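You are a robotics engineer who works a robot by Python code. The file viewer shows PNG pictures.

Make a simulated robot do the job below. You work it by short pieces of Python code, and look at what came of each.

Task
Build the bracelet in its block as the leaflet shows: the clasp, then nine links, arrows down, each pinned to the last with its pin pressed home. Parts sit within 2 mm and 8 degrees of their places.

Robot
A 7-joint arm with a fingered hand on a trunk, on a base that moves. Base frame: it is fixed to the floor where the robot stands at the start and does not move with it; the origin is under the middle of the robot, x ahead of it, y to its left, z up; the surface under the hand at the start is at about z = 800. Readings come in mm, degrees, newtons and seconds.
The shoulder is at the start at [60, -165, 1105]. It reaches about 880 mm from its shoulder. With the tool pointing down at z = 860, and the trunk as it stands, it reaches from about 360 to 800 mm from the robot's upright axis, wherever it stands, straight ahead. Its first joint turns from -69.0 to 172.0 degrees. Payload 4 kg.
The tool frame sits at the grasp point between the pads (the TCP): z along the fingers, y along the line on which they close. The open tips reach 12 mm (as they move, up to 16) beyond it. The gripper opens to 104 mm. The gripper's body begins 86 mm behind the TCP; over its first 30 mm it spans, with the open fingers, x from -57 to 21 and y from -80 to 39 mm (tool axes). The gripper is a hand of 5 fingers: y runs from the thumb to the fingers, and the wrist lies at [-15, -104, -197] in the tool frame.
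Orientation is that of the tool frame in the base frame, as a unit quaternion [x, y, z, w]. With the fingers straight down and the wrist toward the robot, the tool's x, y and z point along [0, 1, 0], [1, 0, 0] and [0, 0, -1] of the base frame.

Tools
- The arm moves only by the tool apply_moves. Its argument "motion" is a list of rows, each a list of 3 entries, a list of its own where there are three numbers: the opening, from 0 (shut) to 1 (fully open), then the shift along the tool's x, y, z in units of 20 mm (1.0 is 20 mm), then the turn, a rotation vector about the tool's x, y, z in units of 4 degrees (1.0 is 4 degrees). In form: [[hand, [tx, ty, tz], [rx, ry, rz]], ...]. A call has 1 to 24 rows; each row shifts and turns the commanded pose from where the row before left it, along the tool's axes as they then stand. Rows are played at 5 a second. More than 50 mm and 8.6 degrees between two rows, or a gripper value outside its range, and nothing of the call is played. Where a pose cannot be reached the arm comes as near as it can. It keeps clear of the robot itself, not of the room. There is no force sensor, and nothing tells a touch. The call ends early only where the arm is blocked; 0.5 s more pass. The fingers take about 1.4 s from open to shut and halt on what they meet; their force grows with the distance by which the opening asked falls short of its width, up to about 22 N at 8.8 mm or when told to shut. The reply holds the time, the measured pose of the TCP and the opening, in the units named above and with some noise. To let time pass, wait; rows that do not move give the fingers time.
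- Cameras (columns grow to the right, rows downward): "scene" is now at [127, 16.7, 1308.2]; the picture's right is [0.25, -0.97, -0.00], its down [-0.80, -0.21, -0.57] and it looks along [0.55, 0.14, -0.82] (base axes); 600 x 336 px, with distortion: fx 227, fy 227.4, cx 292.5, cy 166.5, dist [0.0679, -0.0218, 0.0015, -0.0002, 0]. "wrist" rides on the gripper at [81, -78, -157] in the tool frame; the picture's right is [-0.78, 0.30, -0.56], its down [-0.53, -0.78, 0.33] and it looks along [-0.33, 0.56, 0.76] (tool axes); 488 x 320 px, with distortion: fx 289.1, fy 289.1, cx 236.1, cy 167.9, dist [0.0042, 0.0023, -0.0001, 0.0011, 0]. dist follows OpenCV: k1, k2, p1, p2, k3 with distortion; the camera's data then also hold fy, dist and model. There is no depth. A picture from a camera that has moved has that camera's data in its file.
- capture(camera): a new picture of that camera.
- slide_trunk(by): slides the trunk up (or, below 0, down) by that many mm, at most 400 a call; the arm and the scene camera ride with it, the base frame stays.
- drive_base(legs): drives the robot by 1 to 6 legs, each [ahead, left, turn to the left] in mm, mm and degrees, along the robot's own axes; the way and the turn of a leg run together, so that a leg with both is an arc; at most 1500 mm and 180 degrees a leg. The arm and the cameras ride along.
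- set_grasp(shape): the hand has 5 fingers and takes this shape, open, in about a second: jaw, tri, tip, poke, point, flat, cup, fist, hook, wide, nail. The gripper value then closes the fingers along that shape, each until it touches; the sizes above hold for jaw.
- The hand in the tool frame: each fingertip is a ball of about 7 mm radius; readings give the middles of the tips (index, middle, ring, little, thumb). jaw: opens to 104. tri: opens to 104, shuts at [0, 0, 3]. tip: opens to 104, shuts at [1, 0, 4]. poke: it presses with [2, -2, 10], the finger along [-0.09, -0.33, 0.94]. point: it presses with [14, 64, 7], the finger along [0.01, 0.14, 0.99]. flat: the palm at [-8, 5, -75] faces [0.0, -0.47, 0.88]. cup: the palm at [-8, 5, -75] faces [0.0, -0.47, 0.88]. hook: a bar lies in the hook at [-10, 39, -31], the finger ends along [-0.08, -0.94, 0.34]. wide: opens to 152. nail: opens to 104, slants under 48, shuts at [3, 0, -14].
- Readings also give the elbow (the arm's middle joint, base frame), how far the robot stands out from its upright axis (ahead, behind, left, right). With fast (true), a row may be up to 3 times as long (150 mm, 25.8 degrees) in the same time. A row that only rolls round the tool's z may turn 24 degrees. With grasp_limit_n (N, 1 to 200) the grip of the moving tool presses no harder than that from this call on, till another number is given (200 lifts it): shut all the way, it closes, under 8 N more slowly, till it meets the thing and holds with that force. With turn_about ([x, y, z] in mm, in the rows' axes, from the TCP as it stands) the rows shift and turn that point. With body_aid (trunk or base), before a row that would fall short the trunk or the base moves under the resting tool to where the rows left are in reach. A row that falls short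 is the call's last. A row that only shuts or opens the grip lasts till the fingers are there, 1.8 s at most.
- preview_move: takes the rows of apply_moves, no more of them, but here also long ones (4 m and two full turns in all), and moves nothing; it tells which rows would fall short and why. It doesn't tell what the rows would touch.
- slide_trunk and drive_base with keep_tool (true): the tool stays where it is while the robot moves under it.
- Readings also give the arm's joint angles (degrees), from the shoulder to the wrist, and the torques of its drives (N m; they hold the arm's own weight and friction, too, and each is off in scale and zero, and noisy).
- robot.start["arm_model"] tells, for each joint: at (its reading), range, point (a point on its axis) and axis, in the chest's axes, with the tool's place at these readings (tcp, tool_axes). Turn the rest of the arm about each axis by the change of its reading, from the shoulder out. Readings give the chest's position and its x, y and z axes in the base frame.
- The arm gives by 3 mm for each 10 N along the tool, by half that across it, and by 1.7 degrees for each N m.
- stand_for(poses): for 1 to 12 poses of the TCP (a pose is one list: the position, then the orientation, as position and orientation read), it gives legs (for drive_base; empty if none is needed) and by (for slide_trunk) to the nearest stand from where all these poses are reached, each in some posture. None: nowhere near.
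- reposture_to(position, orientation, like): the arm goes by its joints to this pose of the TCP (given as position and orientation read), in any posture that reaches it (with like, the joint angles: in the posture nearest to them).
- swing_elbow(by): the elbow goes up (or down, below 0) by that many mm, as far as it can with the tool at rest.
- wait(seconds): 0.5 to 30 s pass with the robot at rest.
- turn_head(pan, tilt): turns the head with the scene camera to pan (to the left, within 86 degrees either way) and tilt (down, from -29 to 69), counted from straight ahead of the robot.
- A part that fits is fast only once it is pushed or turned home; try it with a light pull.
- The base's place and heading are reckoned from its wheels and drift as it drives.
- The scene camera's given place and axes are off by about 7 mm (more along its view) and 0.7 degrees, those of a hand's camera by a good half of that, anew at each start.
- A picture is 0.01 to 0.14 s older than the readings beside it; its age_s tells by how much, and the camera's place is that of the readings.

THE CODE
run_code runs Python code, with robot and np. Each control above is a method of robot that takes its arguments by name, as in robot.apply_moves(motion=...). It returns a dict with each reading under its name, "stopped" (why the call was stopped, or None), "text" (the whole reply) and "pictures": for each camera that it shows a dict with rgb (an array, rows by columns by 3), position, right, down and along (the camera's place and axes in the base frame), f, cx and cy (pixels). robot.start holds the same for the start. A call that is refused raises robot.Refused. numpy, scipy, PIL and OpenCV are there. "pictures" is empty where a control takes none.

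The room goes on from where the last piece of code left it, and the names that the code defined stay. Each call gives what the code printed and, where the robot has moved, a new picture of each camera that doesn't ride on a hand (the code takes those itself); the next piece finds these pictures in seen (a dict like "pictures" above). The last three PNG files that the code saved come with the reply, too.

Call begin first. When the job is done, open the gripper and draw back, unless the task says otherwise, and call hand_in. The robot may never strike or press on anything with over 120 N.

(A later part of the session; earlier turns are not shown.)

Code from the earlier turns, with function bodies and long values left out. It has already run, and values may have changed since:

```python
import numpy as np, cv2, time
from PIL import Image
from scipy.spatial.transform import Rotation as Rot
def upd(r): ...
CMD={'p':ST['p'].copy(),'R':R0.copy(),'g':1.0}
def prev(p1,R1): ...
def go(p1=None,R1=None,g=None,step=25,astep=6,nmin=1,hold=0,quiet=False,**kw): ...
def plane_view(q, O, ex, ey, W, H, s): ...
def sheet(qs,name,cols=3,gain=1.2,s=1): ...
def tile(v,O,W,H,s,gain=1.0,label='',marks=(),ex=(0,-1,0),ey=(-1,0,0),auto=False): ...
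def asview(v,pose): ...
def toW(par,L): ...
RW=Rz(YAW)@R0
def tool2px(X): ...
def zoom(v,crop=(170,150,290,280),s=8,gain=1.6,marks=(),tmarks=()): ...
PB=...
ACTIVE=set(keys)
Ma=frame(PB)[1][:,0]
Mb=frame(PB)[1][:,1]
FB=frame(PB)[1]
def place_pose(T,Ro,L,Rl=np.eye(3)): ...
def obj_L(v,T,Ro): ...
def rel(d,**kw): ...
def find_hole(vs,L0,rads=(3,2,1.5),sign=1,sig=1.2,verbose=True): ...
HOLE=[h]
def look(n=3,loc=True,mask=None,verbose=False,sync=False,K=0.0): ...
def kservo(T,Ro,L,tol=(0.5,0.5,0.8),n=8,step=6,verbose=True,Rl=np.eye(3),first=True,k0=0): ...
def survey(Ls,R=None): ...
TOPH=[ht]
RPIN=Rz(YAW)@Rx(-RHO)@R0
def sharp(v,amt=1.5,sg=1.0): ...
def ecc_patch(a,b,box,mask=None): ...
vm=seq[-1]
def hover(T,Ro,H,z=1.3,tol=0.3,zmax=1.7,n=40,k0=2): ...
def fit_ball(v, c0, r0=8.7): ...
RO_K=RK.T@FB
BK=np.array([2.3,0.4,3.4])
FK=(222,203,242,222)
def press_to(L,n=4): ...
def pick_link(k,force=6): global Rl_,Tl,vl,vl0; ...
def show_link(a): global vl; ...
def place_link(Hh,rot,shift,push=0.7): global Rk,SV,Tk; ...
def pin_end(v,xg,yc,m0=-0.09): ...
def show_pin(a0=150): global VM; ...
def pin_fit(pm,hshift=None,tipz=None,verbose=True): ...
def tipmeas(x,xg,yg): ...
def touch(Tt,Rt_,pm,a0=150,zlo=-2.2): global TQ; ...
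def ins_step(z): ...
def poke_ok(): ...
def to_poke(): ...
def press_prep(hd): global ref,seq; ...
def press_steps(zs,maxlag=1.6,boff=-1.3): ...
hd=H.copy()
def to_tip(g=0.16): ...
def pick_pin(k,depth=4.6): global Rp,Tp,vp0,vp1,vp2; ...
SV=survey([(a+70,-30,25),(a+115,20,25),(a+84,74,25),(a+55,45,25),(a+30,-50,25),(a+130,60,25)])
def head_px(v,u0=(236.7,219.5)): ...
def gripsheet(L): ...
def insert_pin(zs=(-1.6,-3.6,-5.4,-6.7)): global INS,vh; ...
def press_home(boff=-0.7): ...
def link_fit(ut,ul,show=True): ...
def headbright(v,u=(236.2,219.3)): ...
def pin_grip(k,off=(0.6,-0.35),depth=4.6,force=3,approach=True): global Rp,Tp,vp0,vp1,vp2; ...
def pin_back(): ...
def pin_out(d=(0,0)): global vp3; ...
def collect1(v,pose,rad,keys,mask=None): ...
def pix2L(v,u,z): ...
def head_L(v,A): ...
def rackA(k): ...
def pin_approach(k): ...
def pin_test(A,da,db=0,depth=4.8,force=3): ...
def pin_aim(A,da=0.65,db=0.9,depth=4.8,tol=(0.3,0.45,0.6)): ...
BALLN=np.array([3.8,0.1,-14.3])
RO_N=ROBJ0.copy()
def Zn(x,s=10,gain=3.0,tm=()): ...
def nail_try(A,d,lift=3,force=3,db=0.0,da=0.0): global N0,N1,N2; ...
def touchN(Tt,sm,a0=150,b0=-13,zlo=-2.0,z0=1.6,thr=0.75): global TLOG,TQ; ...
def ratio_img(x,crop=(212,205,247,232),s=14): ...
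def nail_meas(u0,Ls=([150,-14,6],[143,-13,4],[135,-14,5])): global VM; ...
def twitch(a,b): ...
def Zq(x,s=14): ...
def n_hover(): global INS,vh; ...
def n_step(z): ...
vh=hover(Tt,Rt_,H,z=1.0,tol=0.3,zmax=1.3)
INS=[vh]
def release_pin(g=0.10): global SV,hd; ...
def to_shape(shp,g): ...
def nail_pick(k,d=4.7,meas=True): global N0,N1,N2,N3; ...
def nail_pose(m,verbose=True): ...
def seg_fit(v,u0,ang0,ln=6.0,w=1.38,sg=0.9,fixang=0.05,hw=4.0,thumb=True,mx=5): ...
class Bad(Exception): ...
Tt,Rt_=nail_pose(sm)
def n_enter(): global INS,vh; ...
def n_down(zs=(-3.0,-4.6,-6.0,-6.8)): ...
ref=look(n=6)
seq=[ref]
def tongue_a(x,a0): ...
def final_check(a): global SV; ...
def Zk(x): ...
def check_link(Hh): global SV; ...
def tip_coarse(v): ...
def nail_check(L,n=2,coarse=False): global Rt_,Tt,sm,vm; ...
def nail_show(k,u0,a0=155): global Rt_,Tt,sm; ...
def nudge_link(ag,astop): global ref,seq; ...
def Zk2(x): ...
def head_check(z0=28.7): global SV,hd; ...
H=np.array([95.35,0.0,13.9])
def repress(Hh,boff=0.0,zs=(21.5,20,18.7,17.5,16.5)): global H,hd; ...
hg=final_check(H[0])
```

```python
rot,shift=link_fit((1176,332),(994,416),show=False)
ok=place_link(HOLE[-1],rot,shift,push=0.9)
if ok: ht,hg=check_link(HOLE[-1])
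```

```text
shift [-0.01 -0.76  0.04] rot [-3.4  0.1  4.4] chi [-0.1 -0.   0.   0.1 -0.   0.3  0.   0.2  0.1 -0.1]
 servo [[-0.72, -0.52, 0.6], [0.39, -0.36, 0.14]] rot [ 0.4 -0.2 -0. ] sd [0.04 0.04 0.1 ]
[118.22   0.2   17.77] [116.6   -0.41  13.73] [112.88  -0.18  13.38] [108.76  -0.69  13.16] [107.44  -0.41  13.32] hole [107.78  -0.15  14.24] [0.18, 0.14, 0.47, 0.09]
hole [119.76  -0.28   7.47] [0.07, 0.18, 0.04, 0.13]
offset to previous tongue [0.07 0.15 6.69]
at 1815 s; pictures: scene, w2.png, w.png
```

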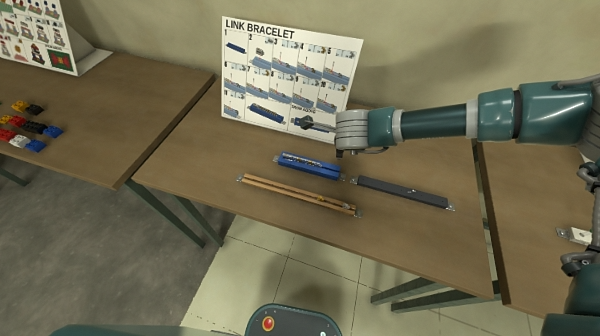

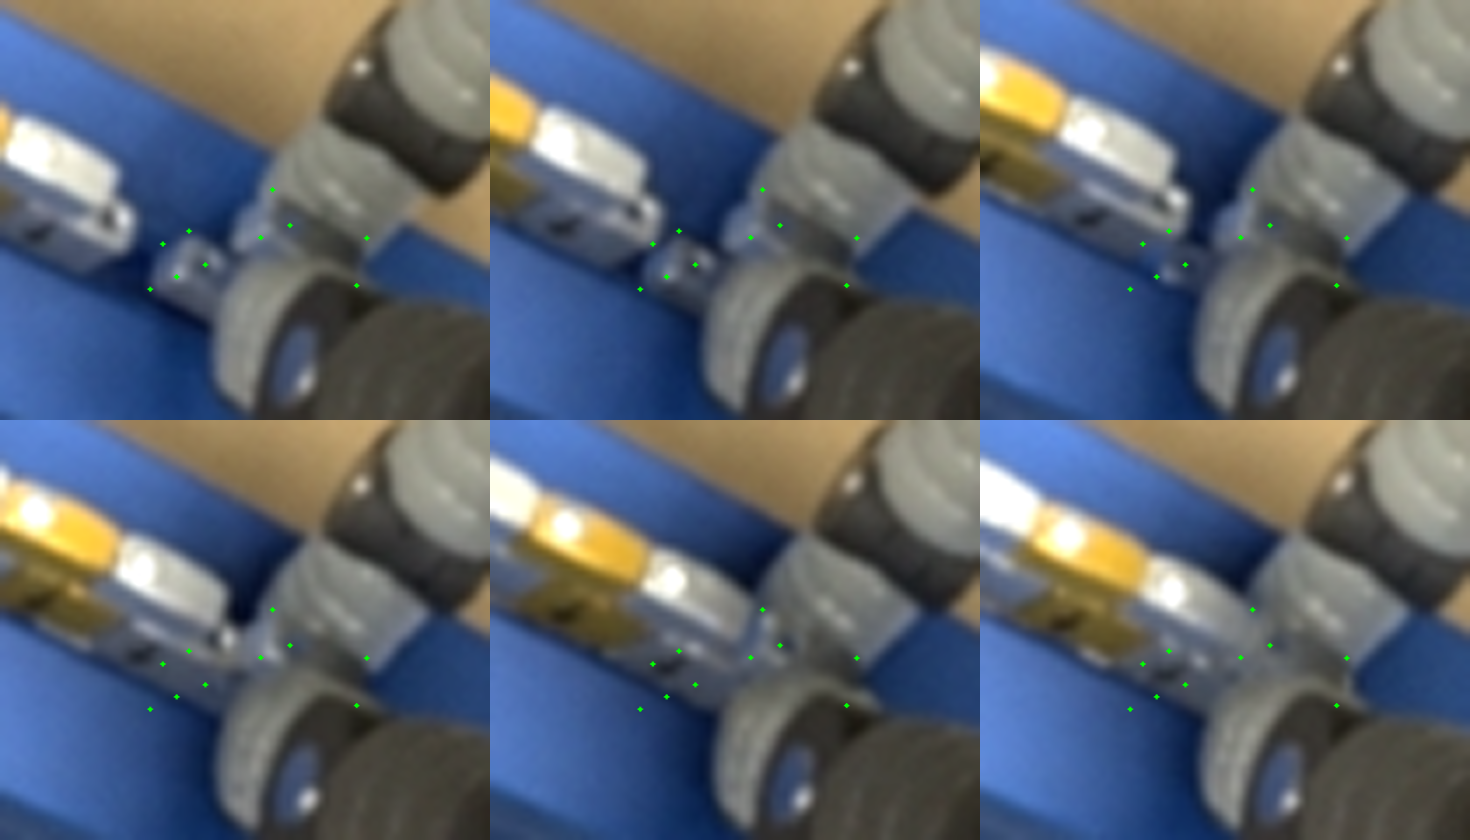

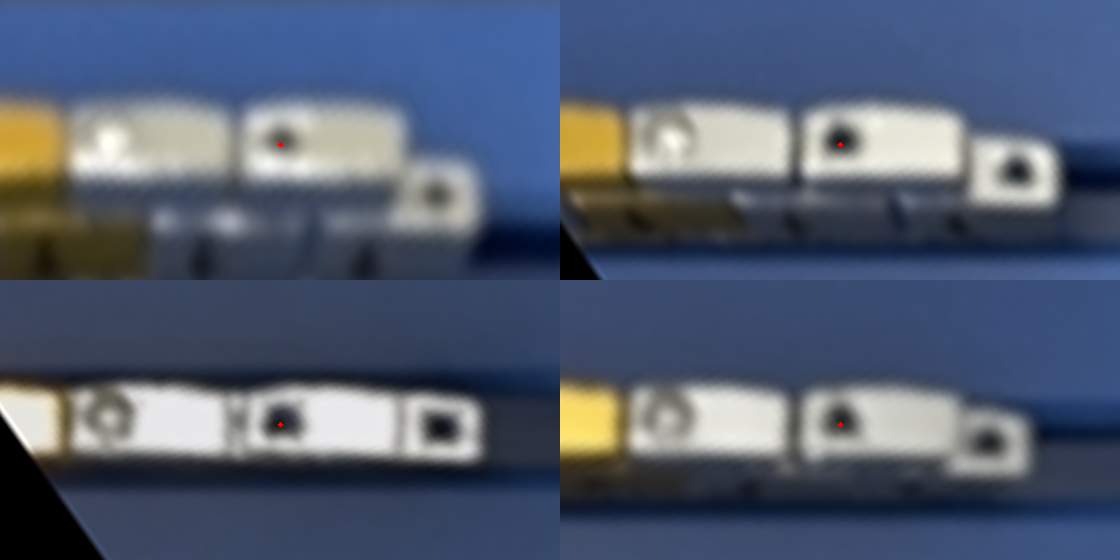

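```python
TOPH.append(ht);HOLE.append(hg)
to_shape('nail',0.11)
nail_pick(5,meas=False)
```

```text
[  2.3  13.2 -13.9   2.3 -14.1 -14.7]
 servo [[-1.3, -0.88, -1.01], [0.84, -0.33, 0.36], [-0.54, 0.68, -0.61]] rot [ 0.3 -0.2 -0.1] sd [0.05 0.08 0.18]
 servo [[-0.21, 0.29, -0.22]] rot [ 0.2 -0.2 -0.1] sd [0.05 0.08 0.17]
hand [0.45 0.01 4.53] head [0. 0.] [0.06 0.08 0.17]
 closed [-0.36  1.01  0.59] [  3.7   5.3 -13.4   2.5  -8.2 -15.3] 0.0
 lifted [-0.54  0.19  6.93] [  4.2   4.5 -14.5   2.5  -8.2 -15.3] 0.0
 lifted [-0.28 -0.67 13.14] [  4.2   4.5 -14.5   2.5  -8.2 -15.3] 0.0
at 1844 s; pictures: scene, w2.png
```

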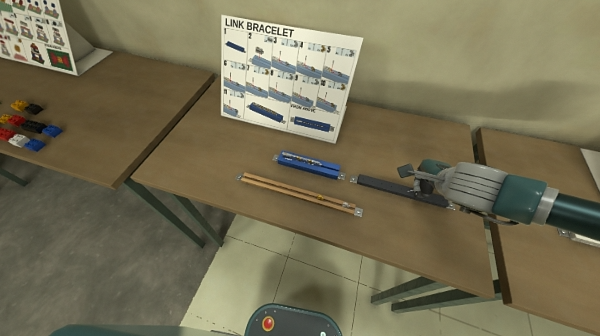

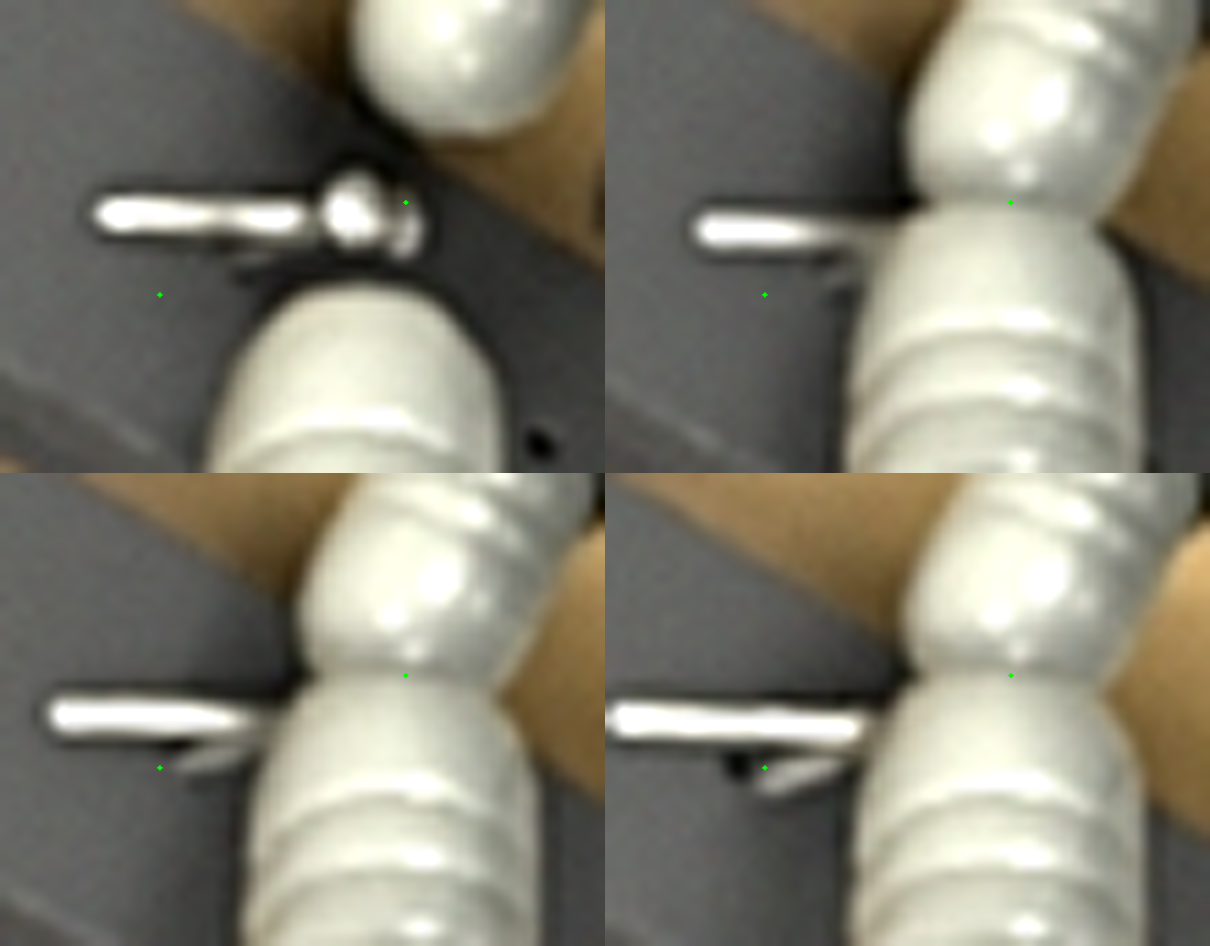

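```python
YH=-0.1
nail_show(5,(219.0,223.5),a0=158);ACTIVE.discard(('rh',5))
H=TOPH[-1].copy();H[2]=13.9
nail_check([H[0]+22,-24,17],coarse=True)
def n_enter():
    global vh,INS
    rel([0,0,4],step=4)
    kservo(Tt,Rt_,H+[0,0,5],tol=(.8,.8,1),n=3,step=12)
    vh=hover(Tt,Rt_,H,z=1.5,tol=0.4,zmax=1.9);INS=[vh];tw=twitch(vm,vh);print('twitch',tw.round(2),(obj_L(vh,Tt,Rt_)[0]-H).round(2),vh['tq'][:3])
    ok=np.nanmax(abs(tw))<0.4
    if ok: n_step(-1.4)
    sheet([Zq(x,14) for x in INS],'w2.png',cols=2);return ok
def n_insert():
    ok=n_enter()
    if ok:
        v=INS[-1];e=obj_L(v,Tt,Rt_)[0]-H
        if e[2]<-0.8 and vh['tq'][0]-v['tq'][0]<0.8:
            zz=n_down((-3.0,-4.6,-5.8));sheet([Zq(x,10) for x in INS],'w2.png',cols=5)
            if zz<-4.9: release_pin(0.12);return True
    return False
print(n_insert())
```

```text
pin px [218.36 222.4   -0.37   2.04] start [218.08 221.79  -0.36]
tip [ 3.97 -1.02 13.83] head [ 3.61 -0.22 -7.45] tilt [-2.2  1.   0. ] chi [-0.   0.  -0.2 -0.2 -0.2 -0. ]
pin px [217.75 222.56  -0.35   1.3 ] start [217.32 221.79  -0.35]
tip [ 4.39 -1.38 13.8 ] head [ 3.47 -0.32 -7.45] tilt [-2.9  2.5  0. ] chi [-0.   0.  -0.3 -0.3 -0.3  0. ]
 servo [[-1.66, -0.71, 1.56], [0.0, 0.67, 0.1]] rot [ 0.1 -0.2 -0.1] sd [0.04 0.04 0.1 ]
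 hover 1 [[0.17, 0.35, 1.67]] mean [0.17 0.35 1.67] sd [0. 0. 0.]
twitch [ 0.38  0.3   0.04 -0.14] [0.15 0.32 1.7 ] [19.7, 0.42, 7.74]
-1.4 [ 0.29  0.13 -1.2 ] twitch [0.25 0.05 0.04 0.04] [19.6, -0.07, 7.68]
-3.0 [ 0.97  0.81 -3.  ] twitch [ 0.24  0.02 -0.01 -0.02] [19.55, -0.13, 7.8]
-4.6 [ 0.99  0.59 -4.7 ] twitch [ 0.29  0.02 -0.02 -0.03] [19.61, 0.12, 7.79]
-5.8 [ 0.98  1.07 -5.4 ] twitch [ 0.26  0.04  0.01 -0.04] [18.84, 0.04, 7.76]
hole [106.87  -0.78  29.72] [0.12, 0.08, 0.19]
True
at 1873 s; pictures: scene, w2.png, w.png
```

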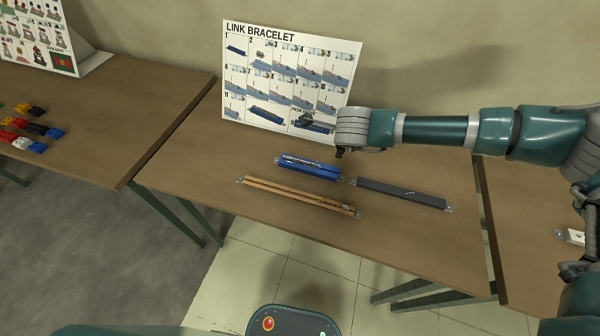

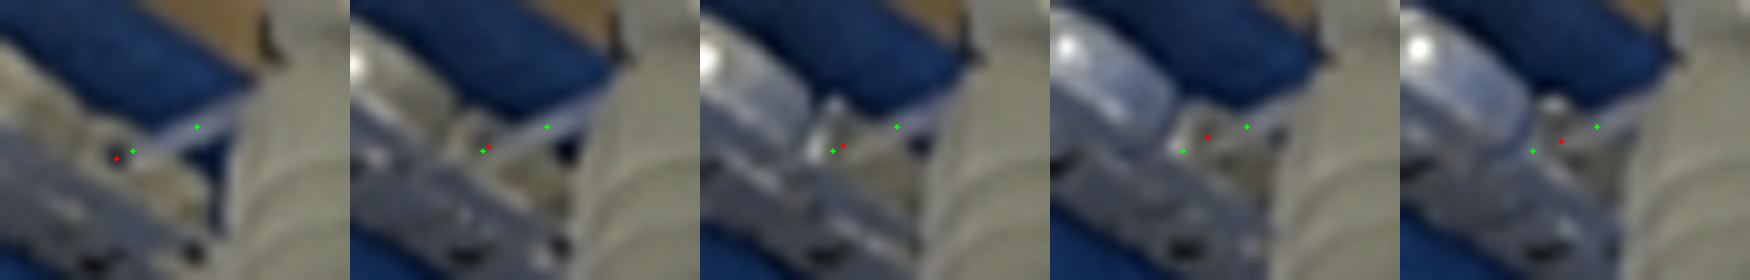

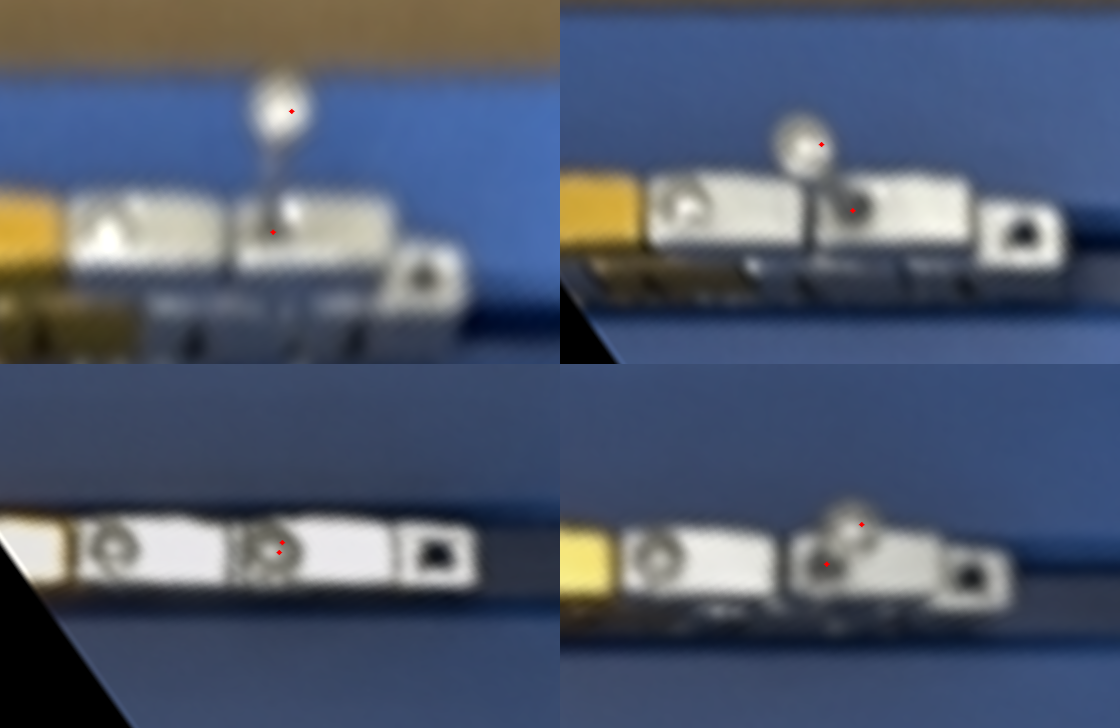

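```python
hg=find_hole(SV,[H[0]+12,0,7.7])
nudge_link(hg[0],119.0)
hg=head_check()
```

```text
hole [119.82  -0.02   7.26] [0.08, 0.13, 0.07, 0.06]
 servo [[0.68, -0.28, -2.0], [0.32, -0.35, -0.5]] rot [ 0.   0.3 -0.2] sd [0.06 0.07 0.09]
[  94.   18. -138.  116. -164.   80.  -38.] [119.44  -0.53   7.6 ]
[131.12   0.     9.  ] [131.34   0.34   8.62] finger [ 0.01 -0.01] [1.4 0.  3.3] [18.99, 0.77, 5.56, 0.59]
   tongue [119.42  -0.27   7.6 ]
[130.57   0.     9.  ] [131.45   0.37   8.62] finger [ 0.   -0.02] [1.4 0.  3.3] [18.81, 0.22, 5.4, 0.65]
   tongue [119.53  -0.24   7.6 ]
[130.02   0.     9.  ] [130.57  -0.26   8.25] finger [0.07 0.02] [1.4 0.  3.3] [18.73, 0.46, 5.6, 0.47]
   tongue [119.59  -0.12   7.6 ]
[129.47   0.     9.  ] [129.46  -0.04   9.2 ] finger [-0.02 -0.02] [1.4 0.  3.3] [18.85, 0.82, 5.61, 0.31]
   tongue [119.21  -0.36   7.6 ]
[128.92   0.     9.  ] [129.52  -0.05   9.19] finger [ 0. -0.] [1.4 0.  3.3] [18.56, 0.25, 5.7, 0.42]
   tongue [119.03  -0.43   7.6 ]
[128.37   0.     9.  ] [129.5   -0.04   9.16] finger [ 0.02 -0.03] [1.4 0.  3.3] [18.77, 0.24, 5.22, 0.63]
   tongue [119.2   -0.24   7.6 ]
[127.82   0.     9.  ] [129.48  -0.06   9.16] finger [ 0.02 -0.03] [1.4 0.  3.3] [18.48, 0.17, 5.53, 0.61]
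   tongue [119.19  -0.25   7.6 ]
[127.27   0.     9.  ] [128.28   0.34   8.65] finger [-0.06  0.15] [ 1.8 -1.1  3.1] [18.63, 0.36, 5.61, 0.54]
   tongue [118.47  -0.21   7.6 ]
hole [106.26  -0.76  29.91] [0.05, 0.02, 0.05]
hole [119.02   0.1    7.67] [0.11, 0.15, 0.08, 0.13]
at 1903 s; pictures: scene, w2.png, w.png
```

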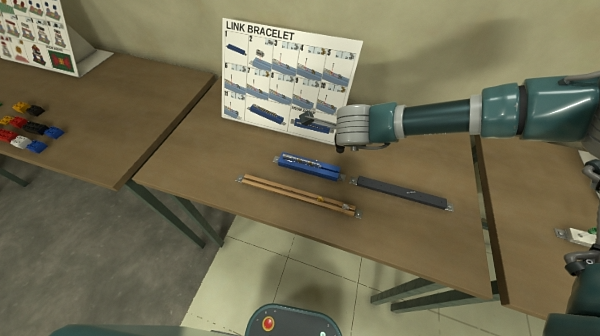

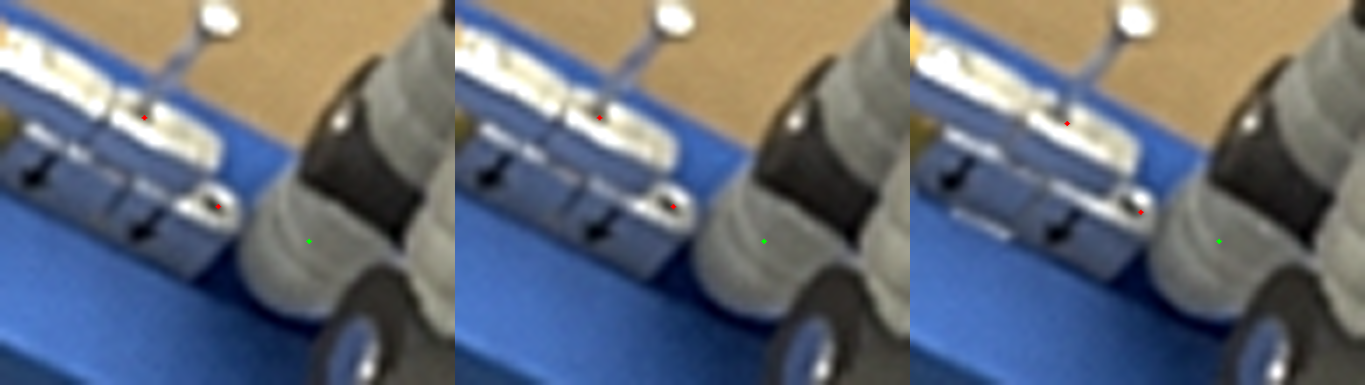

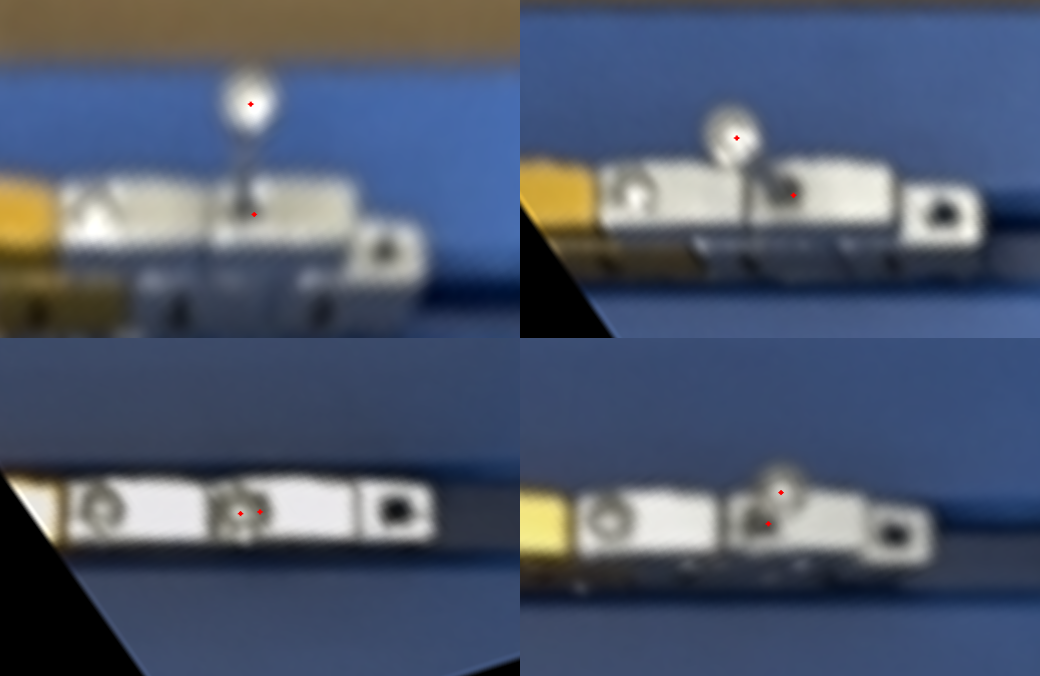

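```python
H=np.array([107.1,0.0,13.9])
def press_home(boff=-0.2):
    press_prep(hd)
    z0=hd[2]+6.0
    ok=press_steps([round(z0,1),round(z0-1.3,1),33.0,31.3,29],maxlag=2.4,boff=boff)
    if ok:
        for z in [26.5,24,22.5,21,19.5,18.2,17.0,16.3]:
            ok=press_steps([z],maxlag=4.6,boff=boff);x=seq[-1]
            if not ok or obj_L(x,BK,RO_K)[0][2]<19.7: break
            if z<22 and abs(x['tips'][0][1]-0.4)>4.2: print('finger curled');ok=False;break
    sheet([Zk(x) for x in seq[-6:]],'w2.png',cols=3)
    zb=obj_L(seq[-1],BK,RO_K)[0][2]
    rel([0,0,5],step=2);rel([0,0,12],step=4);rel([0,0,22],step=8)
    return ok,zb
print(press_home())
hg=final_check(H[0])
```

```text
servo [[-0.05, 0.17, 1.58], [0.14, 0.06, 1.15], [-0.74, -0.49, 0.6]] rot [ 0.   0.  -0.3] sd [0.06 0.07 0.14]
 servo [[0.09, 0.93, 1.1], [-0.56, 0.22, 0.17], [-0.41, 0.07, -0.18], [-0.42, -0.1, -0.77], [-0.43, -0.1, -0.8], [-0.29, -0.26, -0.14]] rot [ 0.   0.  -0.3] sd [0.05 0.07 0.12]
[  92.   20. -126.  117. -160.   85.  -48.] [ 1.8 -1.1  3.1]
[106.26  -0.82  35.9 ] [106.19  -1.48  36.05] finger [ 0.83 -2.69] [2.7 1.4 4. ] [18.13, 0.28, 5.95, 0.48]
[106.32  -0.77  34.6 ] [106.35  -1.75  34.17] finger [ 0.15 -0.36] [ 1.9 -1.   2.8] [17.2, 0.35, 5.6, 0.53]
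[106.54  -0.57  33.  ] [107.13  -1.18  33.36] finger [ 1.42 -4.1 ] [2.3 2.  4.3] [16.98, 0.05, 5.27, 0.58]
[106.78  -0.35  31.3 ] [106.93  -0.76  31.89] finger [-0.31  1.  ] [ 2.8 -2.8  2. ] [17.61, 0.28, 5.9, 0.62]
[107.1   -0.13  29.  ] [107.89  -0.93  29.89] finger [ 1.27 -3.59] [1.5 0.9 2.6] [16.92, 0.42, 5.5, 0.58]
[107.1  -0.2  26.5] [107.86  -0.27  27.49] finger [ 0.94 -2.34] [ 3.3 -1.2  2.4] [16.49, 0.03, 4.88, 0.91]
[107.1  -0.2  24. ] [107.56   1.56  26.03] finger [ 0.68 -0.9 ] [ 3.  -4.9 -0.6] [14.93, -0.33, 4.52, 0.99]
[107.1  -0.2  22.5] [107.47   1.75  25.84] finger [0.34 0.03] [ 3.2 -5.9 -0.4] [13.37, -0.65, 3.81, 1.59]
[107.1  -0.2  21. ] [107.34   1.62  25.19] finger [-0.64  1.02] [ 3.7 -6.4  0.3] [11.71, -1.77, 3.42, 2.27]
finger curled
(False, np.float64(25.18752190267105))
hole [119.11   0.22   7.33] [0.05, 0.27, 0.18, 0.11]
at 1938 s; pictures: scene, w2.png, w.png
```

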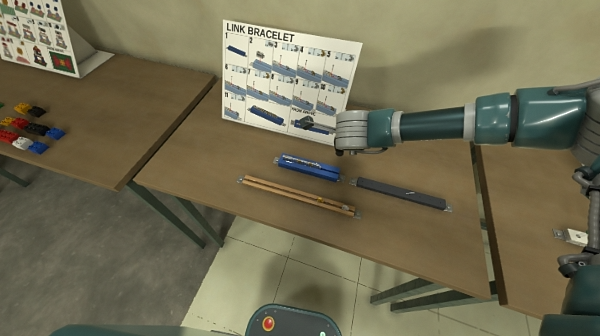

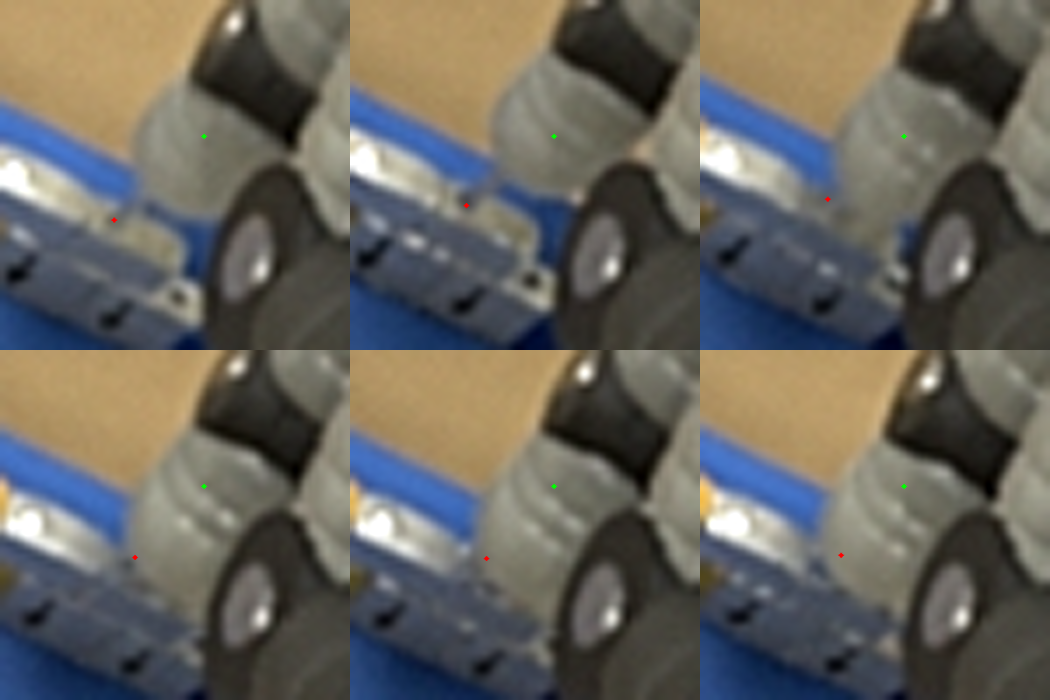

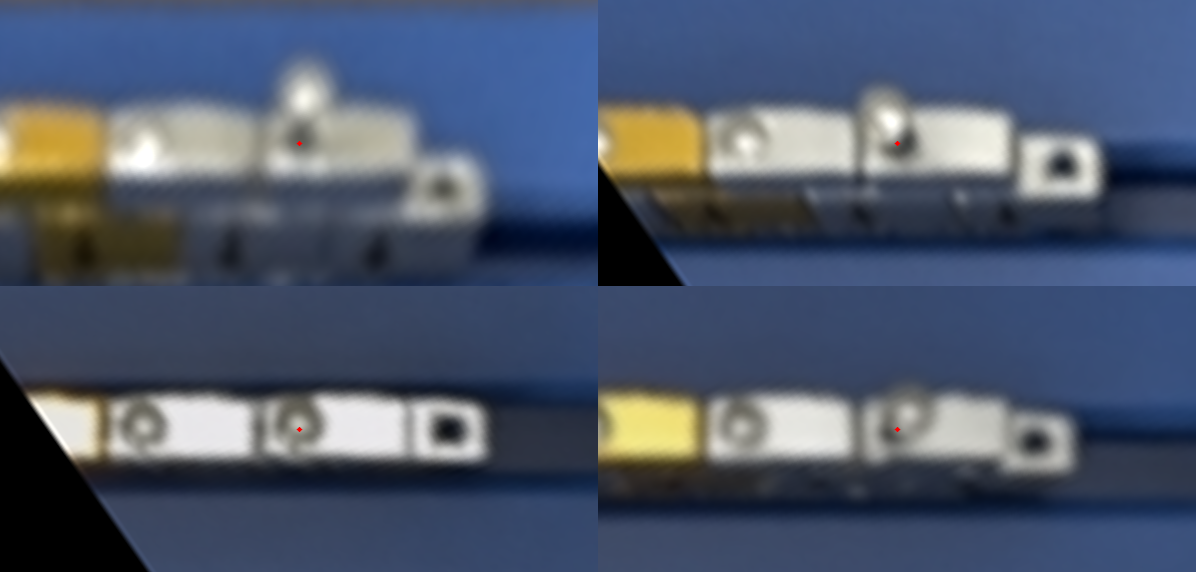

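```python
def press_steps(zs,maxlag=1.6,boff=0.0):
    for z in zs:
        f=np.clip((z-29)/(35-29),0,1);ab=H[:2]+f*(hd[:2]-H[:2])+np.array([0,boff])
        x=press_to([round(ab[0],2),round(ab[1],2),z]);l=obj_L(x,BK,RO_K)[0];e=l-[ab[0],ab[1],z]
        CMD['p']=CMD['p']+FB@np.array([0.3*e[0],0.25*e[1] if e[2]<1.5 else 0,0])
        if e[2]>maxlag: print('lag',e[2].round(2));return False
    return True
def repress(Hh,ztop,boff=0.3):
    global H,hd
    H=np.array(Hh,float);hd=H.copy();press_prep(np.array([H[0],H[1]+boff,ztop+0.5]))
    z=ztop+6
    while z>16.2:
        ok=press_steps([round(z,1)],maxlag=4.4,boff=boff);x=seq[-1]
        if not ok or obj_L(x,BK,RO_K)[0][2]<19.6: break
        if abs(x['tips'][0][1]-0.4)>4.2: print('finger curled');break
        z-=1.25
    sheet([Zk(x) for x in seq[-6:]],'w2.png',cols=3)
    rel([0,0,5],step=2);rel([0,0,12],step=4);rel([0,0,22],step=8)
hd=find_hole(SV,[H[0],0.2,19],sign=-1,sig=2.2,rads=(3,2,2))
repress([107.1,0.15,13.9],19.3)
hg=final_check(H[0])
```

```text
hole [107.23   0.17  19.68] [0.04, 0.05]
 servo [[-2.49, 1.66, 0.27], [1.11, -1.35, 0.4], [-0.13, -0.92, -0.35]] rot [-0.1 -0.  -0.3] sd [0.05 0.07 0.11]
 servo [[1.06, -0.37, -0.94], [-0.07, 0.16, -0.26]] rot [-0.1  0.  -0.3] sd [0.05 0.07 0.11]
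[  89.   21. -126.  116. -162.   84.  -49.] [ 2.9 -0.3  3.3]
[107.1    0.45  25.3 ] [106.14   0.02  26.86] finger [ 0.5  -0.03] [2.4 1.  3.6] [17.89, 0.45, 6.32, 0.52]
[107.1    0.45  24.1 ] [106.23  -0.23  26.09] finger [0.02 1.47] [ 2.3 -1.3  3.6] [16.77, 0.13, 5.09, 0.92]
[107.1    0.45  22.8 ] [106.36   0.16  25.65] finger [ 1.53 -2.66] [2.1 1.3 4.2] [15.7, 0.32, 4.83, 1.05]
[107.1    0.45  21.6 ] [107.07   1.43  21.66] finger [ 0.8  -0.91] [2.1 1.3 4.2] [17.6, -0.5, 6.46, 1.66]
[107.1    0.45  20.3 ] [107.52   1.95  21.01] finger [0.31 0.79] [1.5 1.2 2.7] [16.41, -1.11, 6.01, 1.91]
[107.1    0.45  19.1 ] [107.4    0.75  20.1 ] finger [ 1.08 -2.62] [2.6 2.3 4. ] [16.34, -0.91, 6.01, 2.0]
[107.1    0.45  17.8 ] [107.04   1.24  18.8 ] finger [ 0.96 -1.27] [2.6 2.3 4. ] [15.96, -0.96, 5.66, 2.26]
hole [119.33   0.06   7.57] [0.1, 0.1, 0.12, 0.02]
at 1967 s; pictures: scene, w2.png, w.png
```

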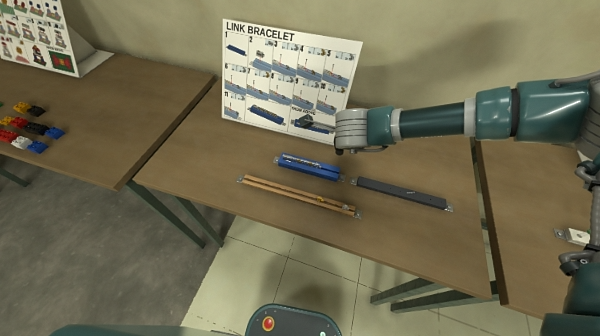

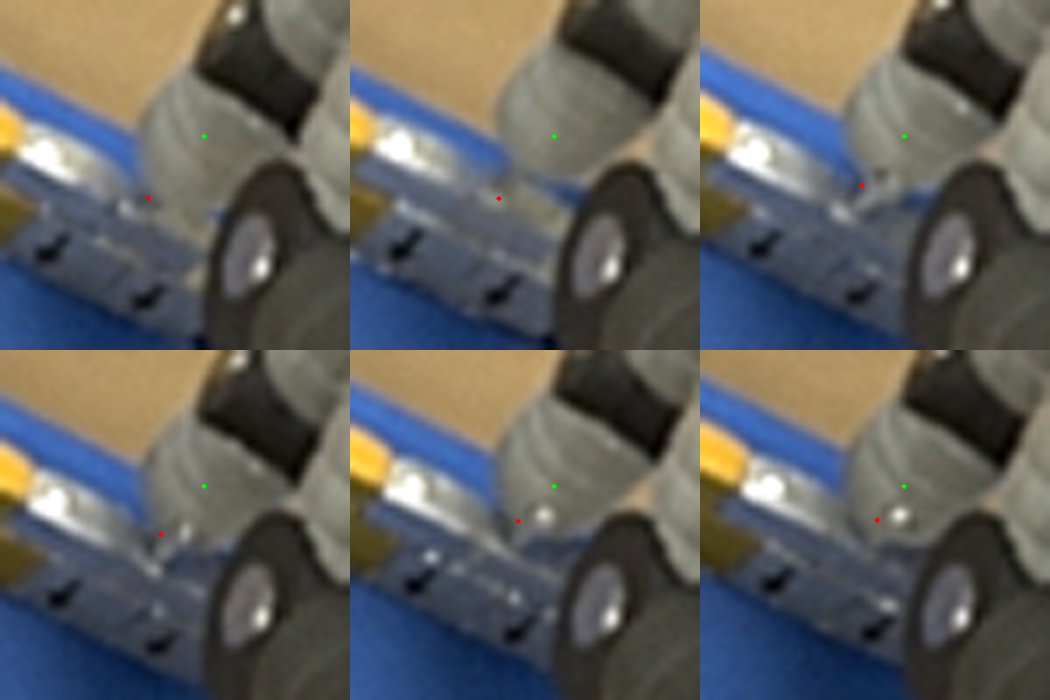

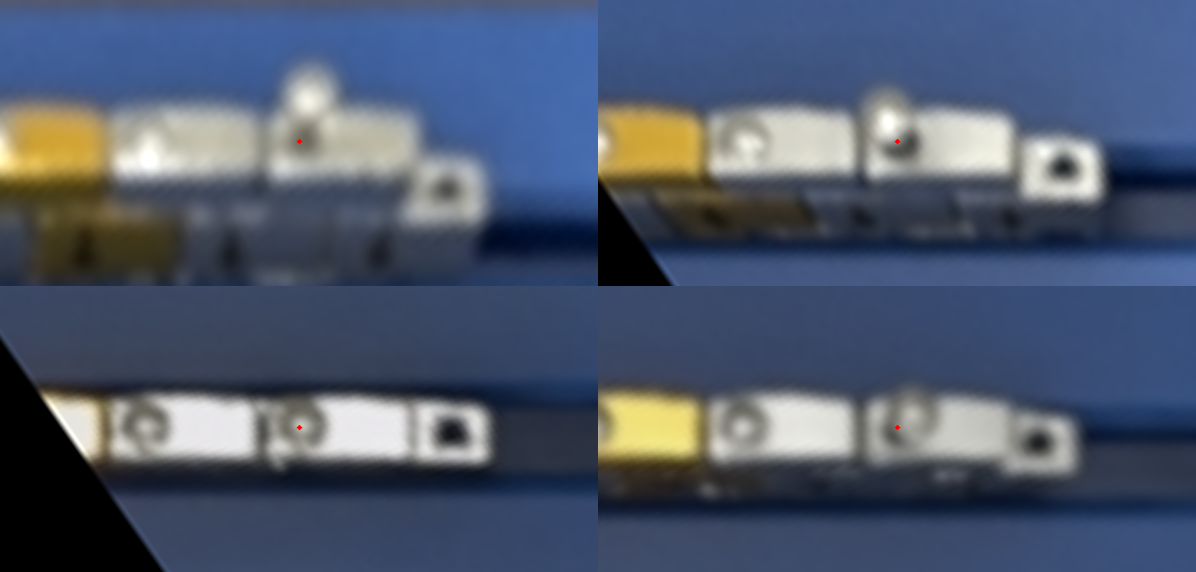

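```python
to_shape('tip',0.3)
L=[]
r=go(g=0.0,hold=3,grasp_limit_n=200,quiet=True)
go(toW(PB,[135,-10,45]),RW,quiet=True)
for i in range(5):
    upd(robot.wait(seconds=0.7));x=look(n=4);L.append(x);print(x['tips'][[0,4]].ravel(),ecc_patch(L[0],x,(228,200,244,214)).round(2),ecc_patch(L[0],x,(226,224,242,240)).round(2))
Image.fromarray(zoom(sharp(x,1),crop=(205,190,265,250),s=12,gain=2.0,tmarks=[x['tips'][0]+[.4,.8,0],x['tips'][4]+[.4,.8,0]])).save('w.png')
```

```text
[  0.7  22.    4.5   0.3 -24.1   3.4]
[ 3.  -3.4  2.  -6.3  0.1  1.3] [0. 0.] [0. 0.]
[ 3.  -3.4  2.  -6.3  0.1  1.3] [ 0.09 -0.38] [ 0.   -0.11]
[ 3.  -3.4  2.  -6.3  0.1  1.3] [ 0.08 -0.4 ] [ 0.01 -0.12]
[ 3.  -3.4  2.  -6.3  0.1  1.3] [ 0.07 -0.41] [ 0.   -0.11]
[ 3.  -3.4  2.  -6.3  0.1  1.3] [ 0.08 -0.4 ] [ 0.02 -0.1 ]
at 1993 s; pictures: scene, w.png
```

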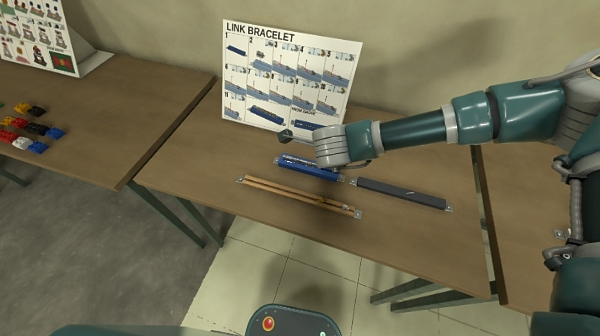

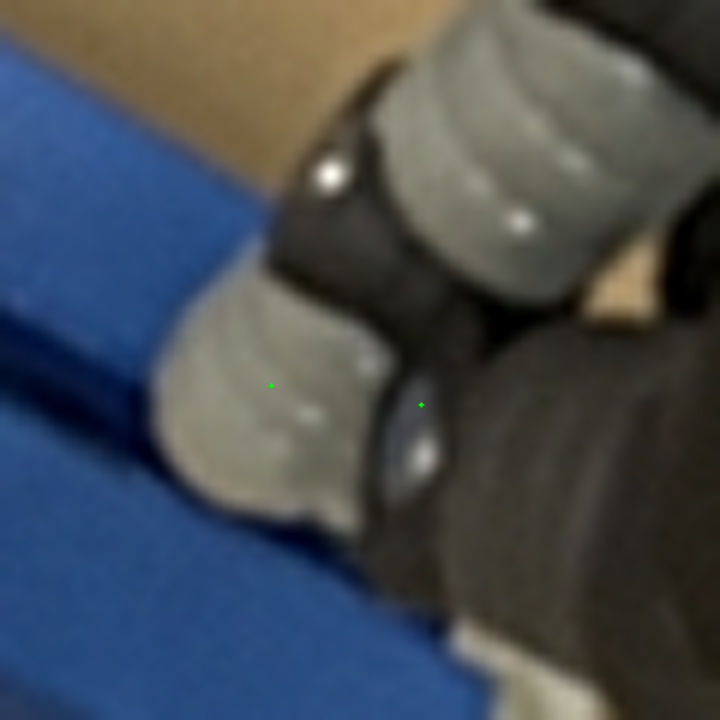

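```python
go(g=0.5,hold=2,quiet=True)
def stroke(Hh,ztop,boff=-0.2,zend=16.9,step=3.0):
    global H,hd,ref,seq
    H=np.array(Hh,float);hd=H.copy();T0=np.array([H[0],H[1]+boff,ztop])
    go(toW(PB,[H[0]+30,10,75]),quiet=True);to_poke()
    P_,R_=place_pose(BK,RO_K,T0+[0,0,35]);go(P_,R_,quiet=True)
    kservo(BK,RO_K,T0+[0,0,13],tol=(1,1,1),n=3,step=8,verbose=False)
    kservo(BK,RO_K,T0+[0,0,8.3],tol=(0.45,0.4,0.7),n=14,first=False,k0=1);ref=look(n=4);seq=[ref]
    print(np.round(ref['j']),ref['tips'][0],'ball px',(fit_ball(ref,tool2px(BK))[:2]-tool2px(BK)).round(2),ref['tq'][:4]);assert poke_ok()
    go(toW(PB,[T0[0],T0[1],zend])-ref['Rt']@BK,step=step,quiet=True);x=look(n=3);seq.append(x)
    print(obj_L(x,BK,RO_K)[0].round(2),ecc_patch(ref,x,FK).round(2),x['tips'][0],x['tq'][:4])
    sheet([Zk(x) for x in seq],'w2.png',cols=2)
    rel([0,0,8],step=4);rel([0,0,12],step=6);rel([0,0,22],step=10)
stroke([107.25,0.1,13.9],19.6)
hg=final_check(H[0])
```

```text
servo [[-0.05, -0.89, -1.08], [-0.29, -0.08, -0.46]] rot [-0.1  0.2 -0.3] sd [0.05 0.07 0.11]
[  90.   20. -127.  116. -162.   84.  -48.] [2.9 0.2 2.9] ball px [-0.95 -0.01] [18.43, -0.18, 6.5, 0.74]
[106.82  -0.36  19.96] [0.04 0.05] [2.9 0.2 2.9] [14.87, 0.23, 3.86, 1.04]
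hole [120.08  -0.18   7.4 ] [0.06, 0.05, 0.07, 0.04]
at 2022 s; pictures: scene, w2.png, w.png
```

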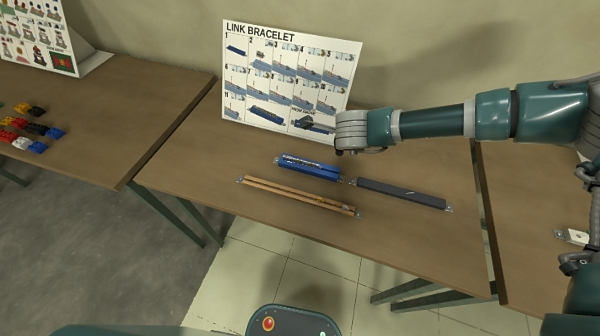

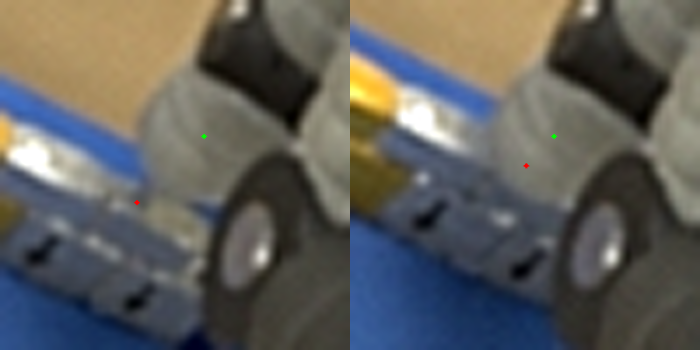

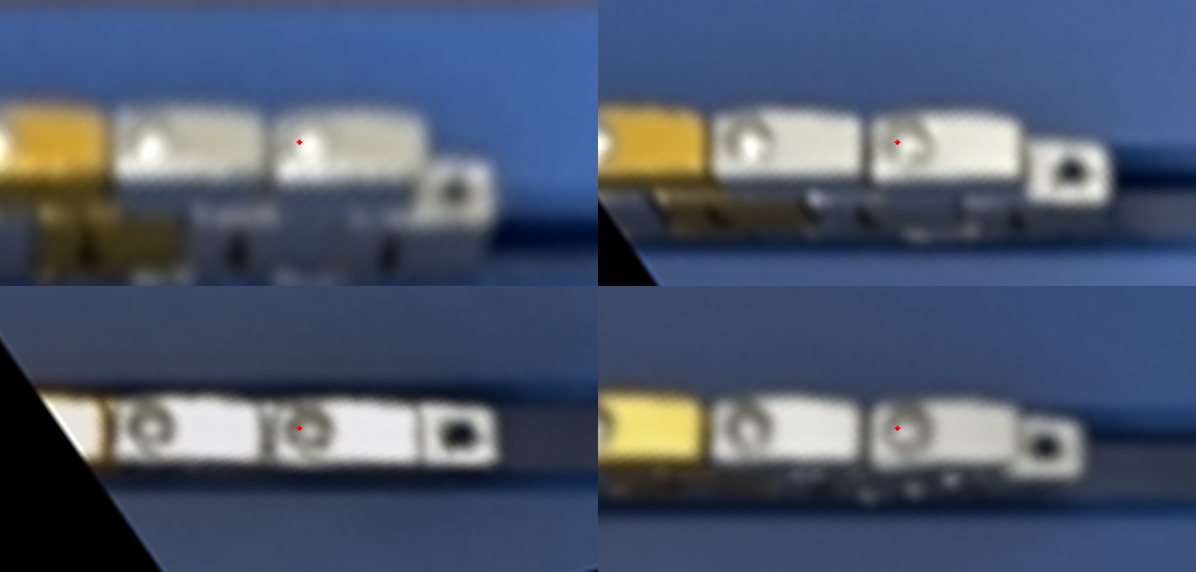

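```python
HOLE[-1]=hg
to_shape('nail',0.11)
def lie_fit(vs,hL,tL,zs,chan=None):
    # pin lying on a surface at height zs: fit head and tip from plane views
    out=[]
    for v in vs:
        c=(np.array(hL)+tL)/2;s=10;im=plane_view(asview(v,v['pose']),toW(PB,[c[0],c[1],zs+1.4]),Ma,-Mb,40,30,s).astype(np.float32)[...,:2].mean(2)
        m=(im>np.median(im)+0.45*(im.max()-np.median(im))).astype(np.uint8);n,lab=cv2.connectedComponents(m);k=np.argmax(np.bincount(lab[m>0]))
        yy,xx=np.where(lab==k);P=np.c_[c[0]+(xx+.5)/s-20,c[1]-((yy+.5)/s-15)];mu=P.mean(0);d=np.linalg.svd(P-mu,full_matrices=False)[2][0]
        d*=np.sign(d@(np.array(tL)-hL)[:2]);t=(P-mu)@d;out.append(np.r_[mu+d*t.min(),mu+d*t.max()])
    print(np.round(out,2).tolist());return np.median(out,0)
SVR=survey([(440,60,30),(470,20,30),(430,-20,35),(415,40,30)])
e=lie_fit(SVR,[387.5,7],[368,-2],-8.1);print(e.round(2),np.linalg.norm(e[2:]-e[:2]))
sheet([tile(asview(v,v['pose']),toW(PB,[378,0,-6.7]),44,32,10,ex=Ma,ey=-Mb,gain=2.0,marks=[toW(PB,[*e[:2],-6.7]),toW(PB,[*e[2:],-6.7])]) for v in SVR],'w.png',cols=4)
def Rhand(yaw=0,lean=0,roll=0):
    # yaw about the vertical, lean toward the camera side (about tool y), roll about tool x
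    return FB@Rot.from_euler('z',yaw,degrees=True).as_matrix()@Rot.from_euler('y',-lean,degrees=True).as_matrix()@Rot.from_euler('x',roll,degrees=True).as_matrix()@RO_N.T
print(np.degrees(Rot.from_matrix(Rhand(0,25)@RPIN.T).as_rotvec()).round(2))
for yaw,lean in ((25,0),(90,0),(90,30),(90,55),(60,55),(0,55)):
    R=Rhand(yaw,lean);P=toW(PB,[340,25,15])-R@BALLN
    print(yaw,lean,end=' ');prev(P,R)
```

```text
[  3.   13.3 -14.    1.8 -14.5 -14.9]
[[387.95, 7.16, 367.94, -2.43], [387.57, 7.52, 367.91, -2.47], [388.24, 7.76, 367.71, -2.47], [388.44, 7.48, 367.9, -2.46]]
[388.09   7.5  367.9   -2.46] 22.511099137544324
[0.   0.   0.01]
25 0 90 0 90 30 90 55 60 55 0 55
at 2041 s; pictures: scene, w.png
```

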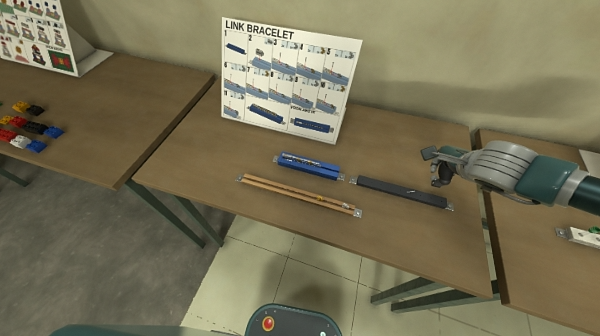

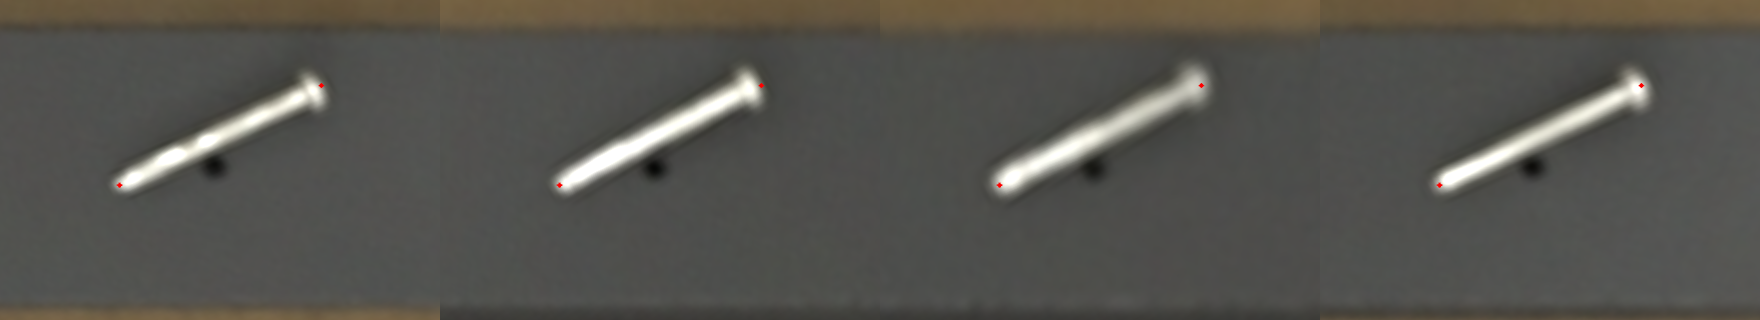

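```python
for yaw,lean in ((25,0),(90,0),(90,30),(90,55),(60,55),(0,55)):
    R=Rhand(yaw,lean);P=toW(PB,[340,25,15])-R@BALLN
    print(yaw,lean,prev(P,R).replace('\n',' | ')[:520])
```

```text
25 0 every row is in reach | fingertips at the last pose, as now bent (base frame): [[434.0, -108.0, 835.0], [421.0, -124.0, 868.0], [423.0, -140.0, 876.0], [425.0, -152.0, 883.0], [409.0, -116.0, 836.0]]
90 0 would fall short: row 5, 6, 7, 8, 9, 10 (row 5: joint 3, 7 at its end (1 is at the shoulder); short by 3.0 mm and 4.0 degrees; another posture of the arm reaches the last pose; with body_aid the robot looks for a place from which the rows are in reach) | fingertips at the last pose, as now bent (base frame): [[425.0, -98.0, 835.0], [434.0, -116.0, 868.0], [449.0, -122.0, 876.0], [461.0, -125.0, 883.0], [421.0, -124.0, 836.0]]
90 30 would fall short: row 10 (row 10: joint 3, 7 at its end (1 is at the shoulder); short by 8.0 mm and 12.0 degrees; another posture of the arm reaches the last pose; with body_aid the robot looks for a place from which the rows are in reach) | fingertips at the last pose, as now bent (base frame): [[425.0, -98.0, 836.0], [416.0, -113.0, 870.0], [425.0, -118.0, 885.0], [432.0, -120.0, 897.0], [421.0, -124.0, 837.0]]
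90 55 would fall short: row 7, 8, 9, 10 (row 7: joint 5, 7 at its end (1 is at the shoulder); short by 4.0 mm and 5.0 degrees; another posture of the arm reaches the last pose; with body_aid the robot looks for a place from which the rows are in reach) | fingertips at the last pose, as now bent (base frame): [[424.0, -98.0, 836.0], [402.0, -111.0, 865.0], [404.0, -114.0, 882.0], [405.0, -116.0, 896.0], [420.0, -124.0, 837.0]]
60 55 would fall short: row 5, 6, 7, 8, 9, 10 (row 5: joint 5 at its end (1 is at the shoulder); short by 6.0 mm and 7.0 degrees; another posture of the arm reaches the last pose; with body_aid the robot looks for a place from which the rows are in reach) | fingertips at the last pose, as now bent (base frame): [[430.0, -101.0, 836.0], [404.0, -101.0, 865.0], [404.0, -105.0, 882.0], [404.0, -107.0, 896.0], [413.0, -122.0, 837.0]]
0 55 every row is in reach | fingertips at the last pose, as now bent (base frame): [[434.0, -113.0, 836.0], [421.0, -90.0, 865.0], [417.0, -92.0, 882.0], [416.0, -93.0, 896.0], [408.0, -108.0, 837.0]]
at 2041 s; pictures: scene
```

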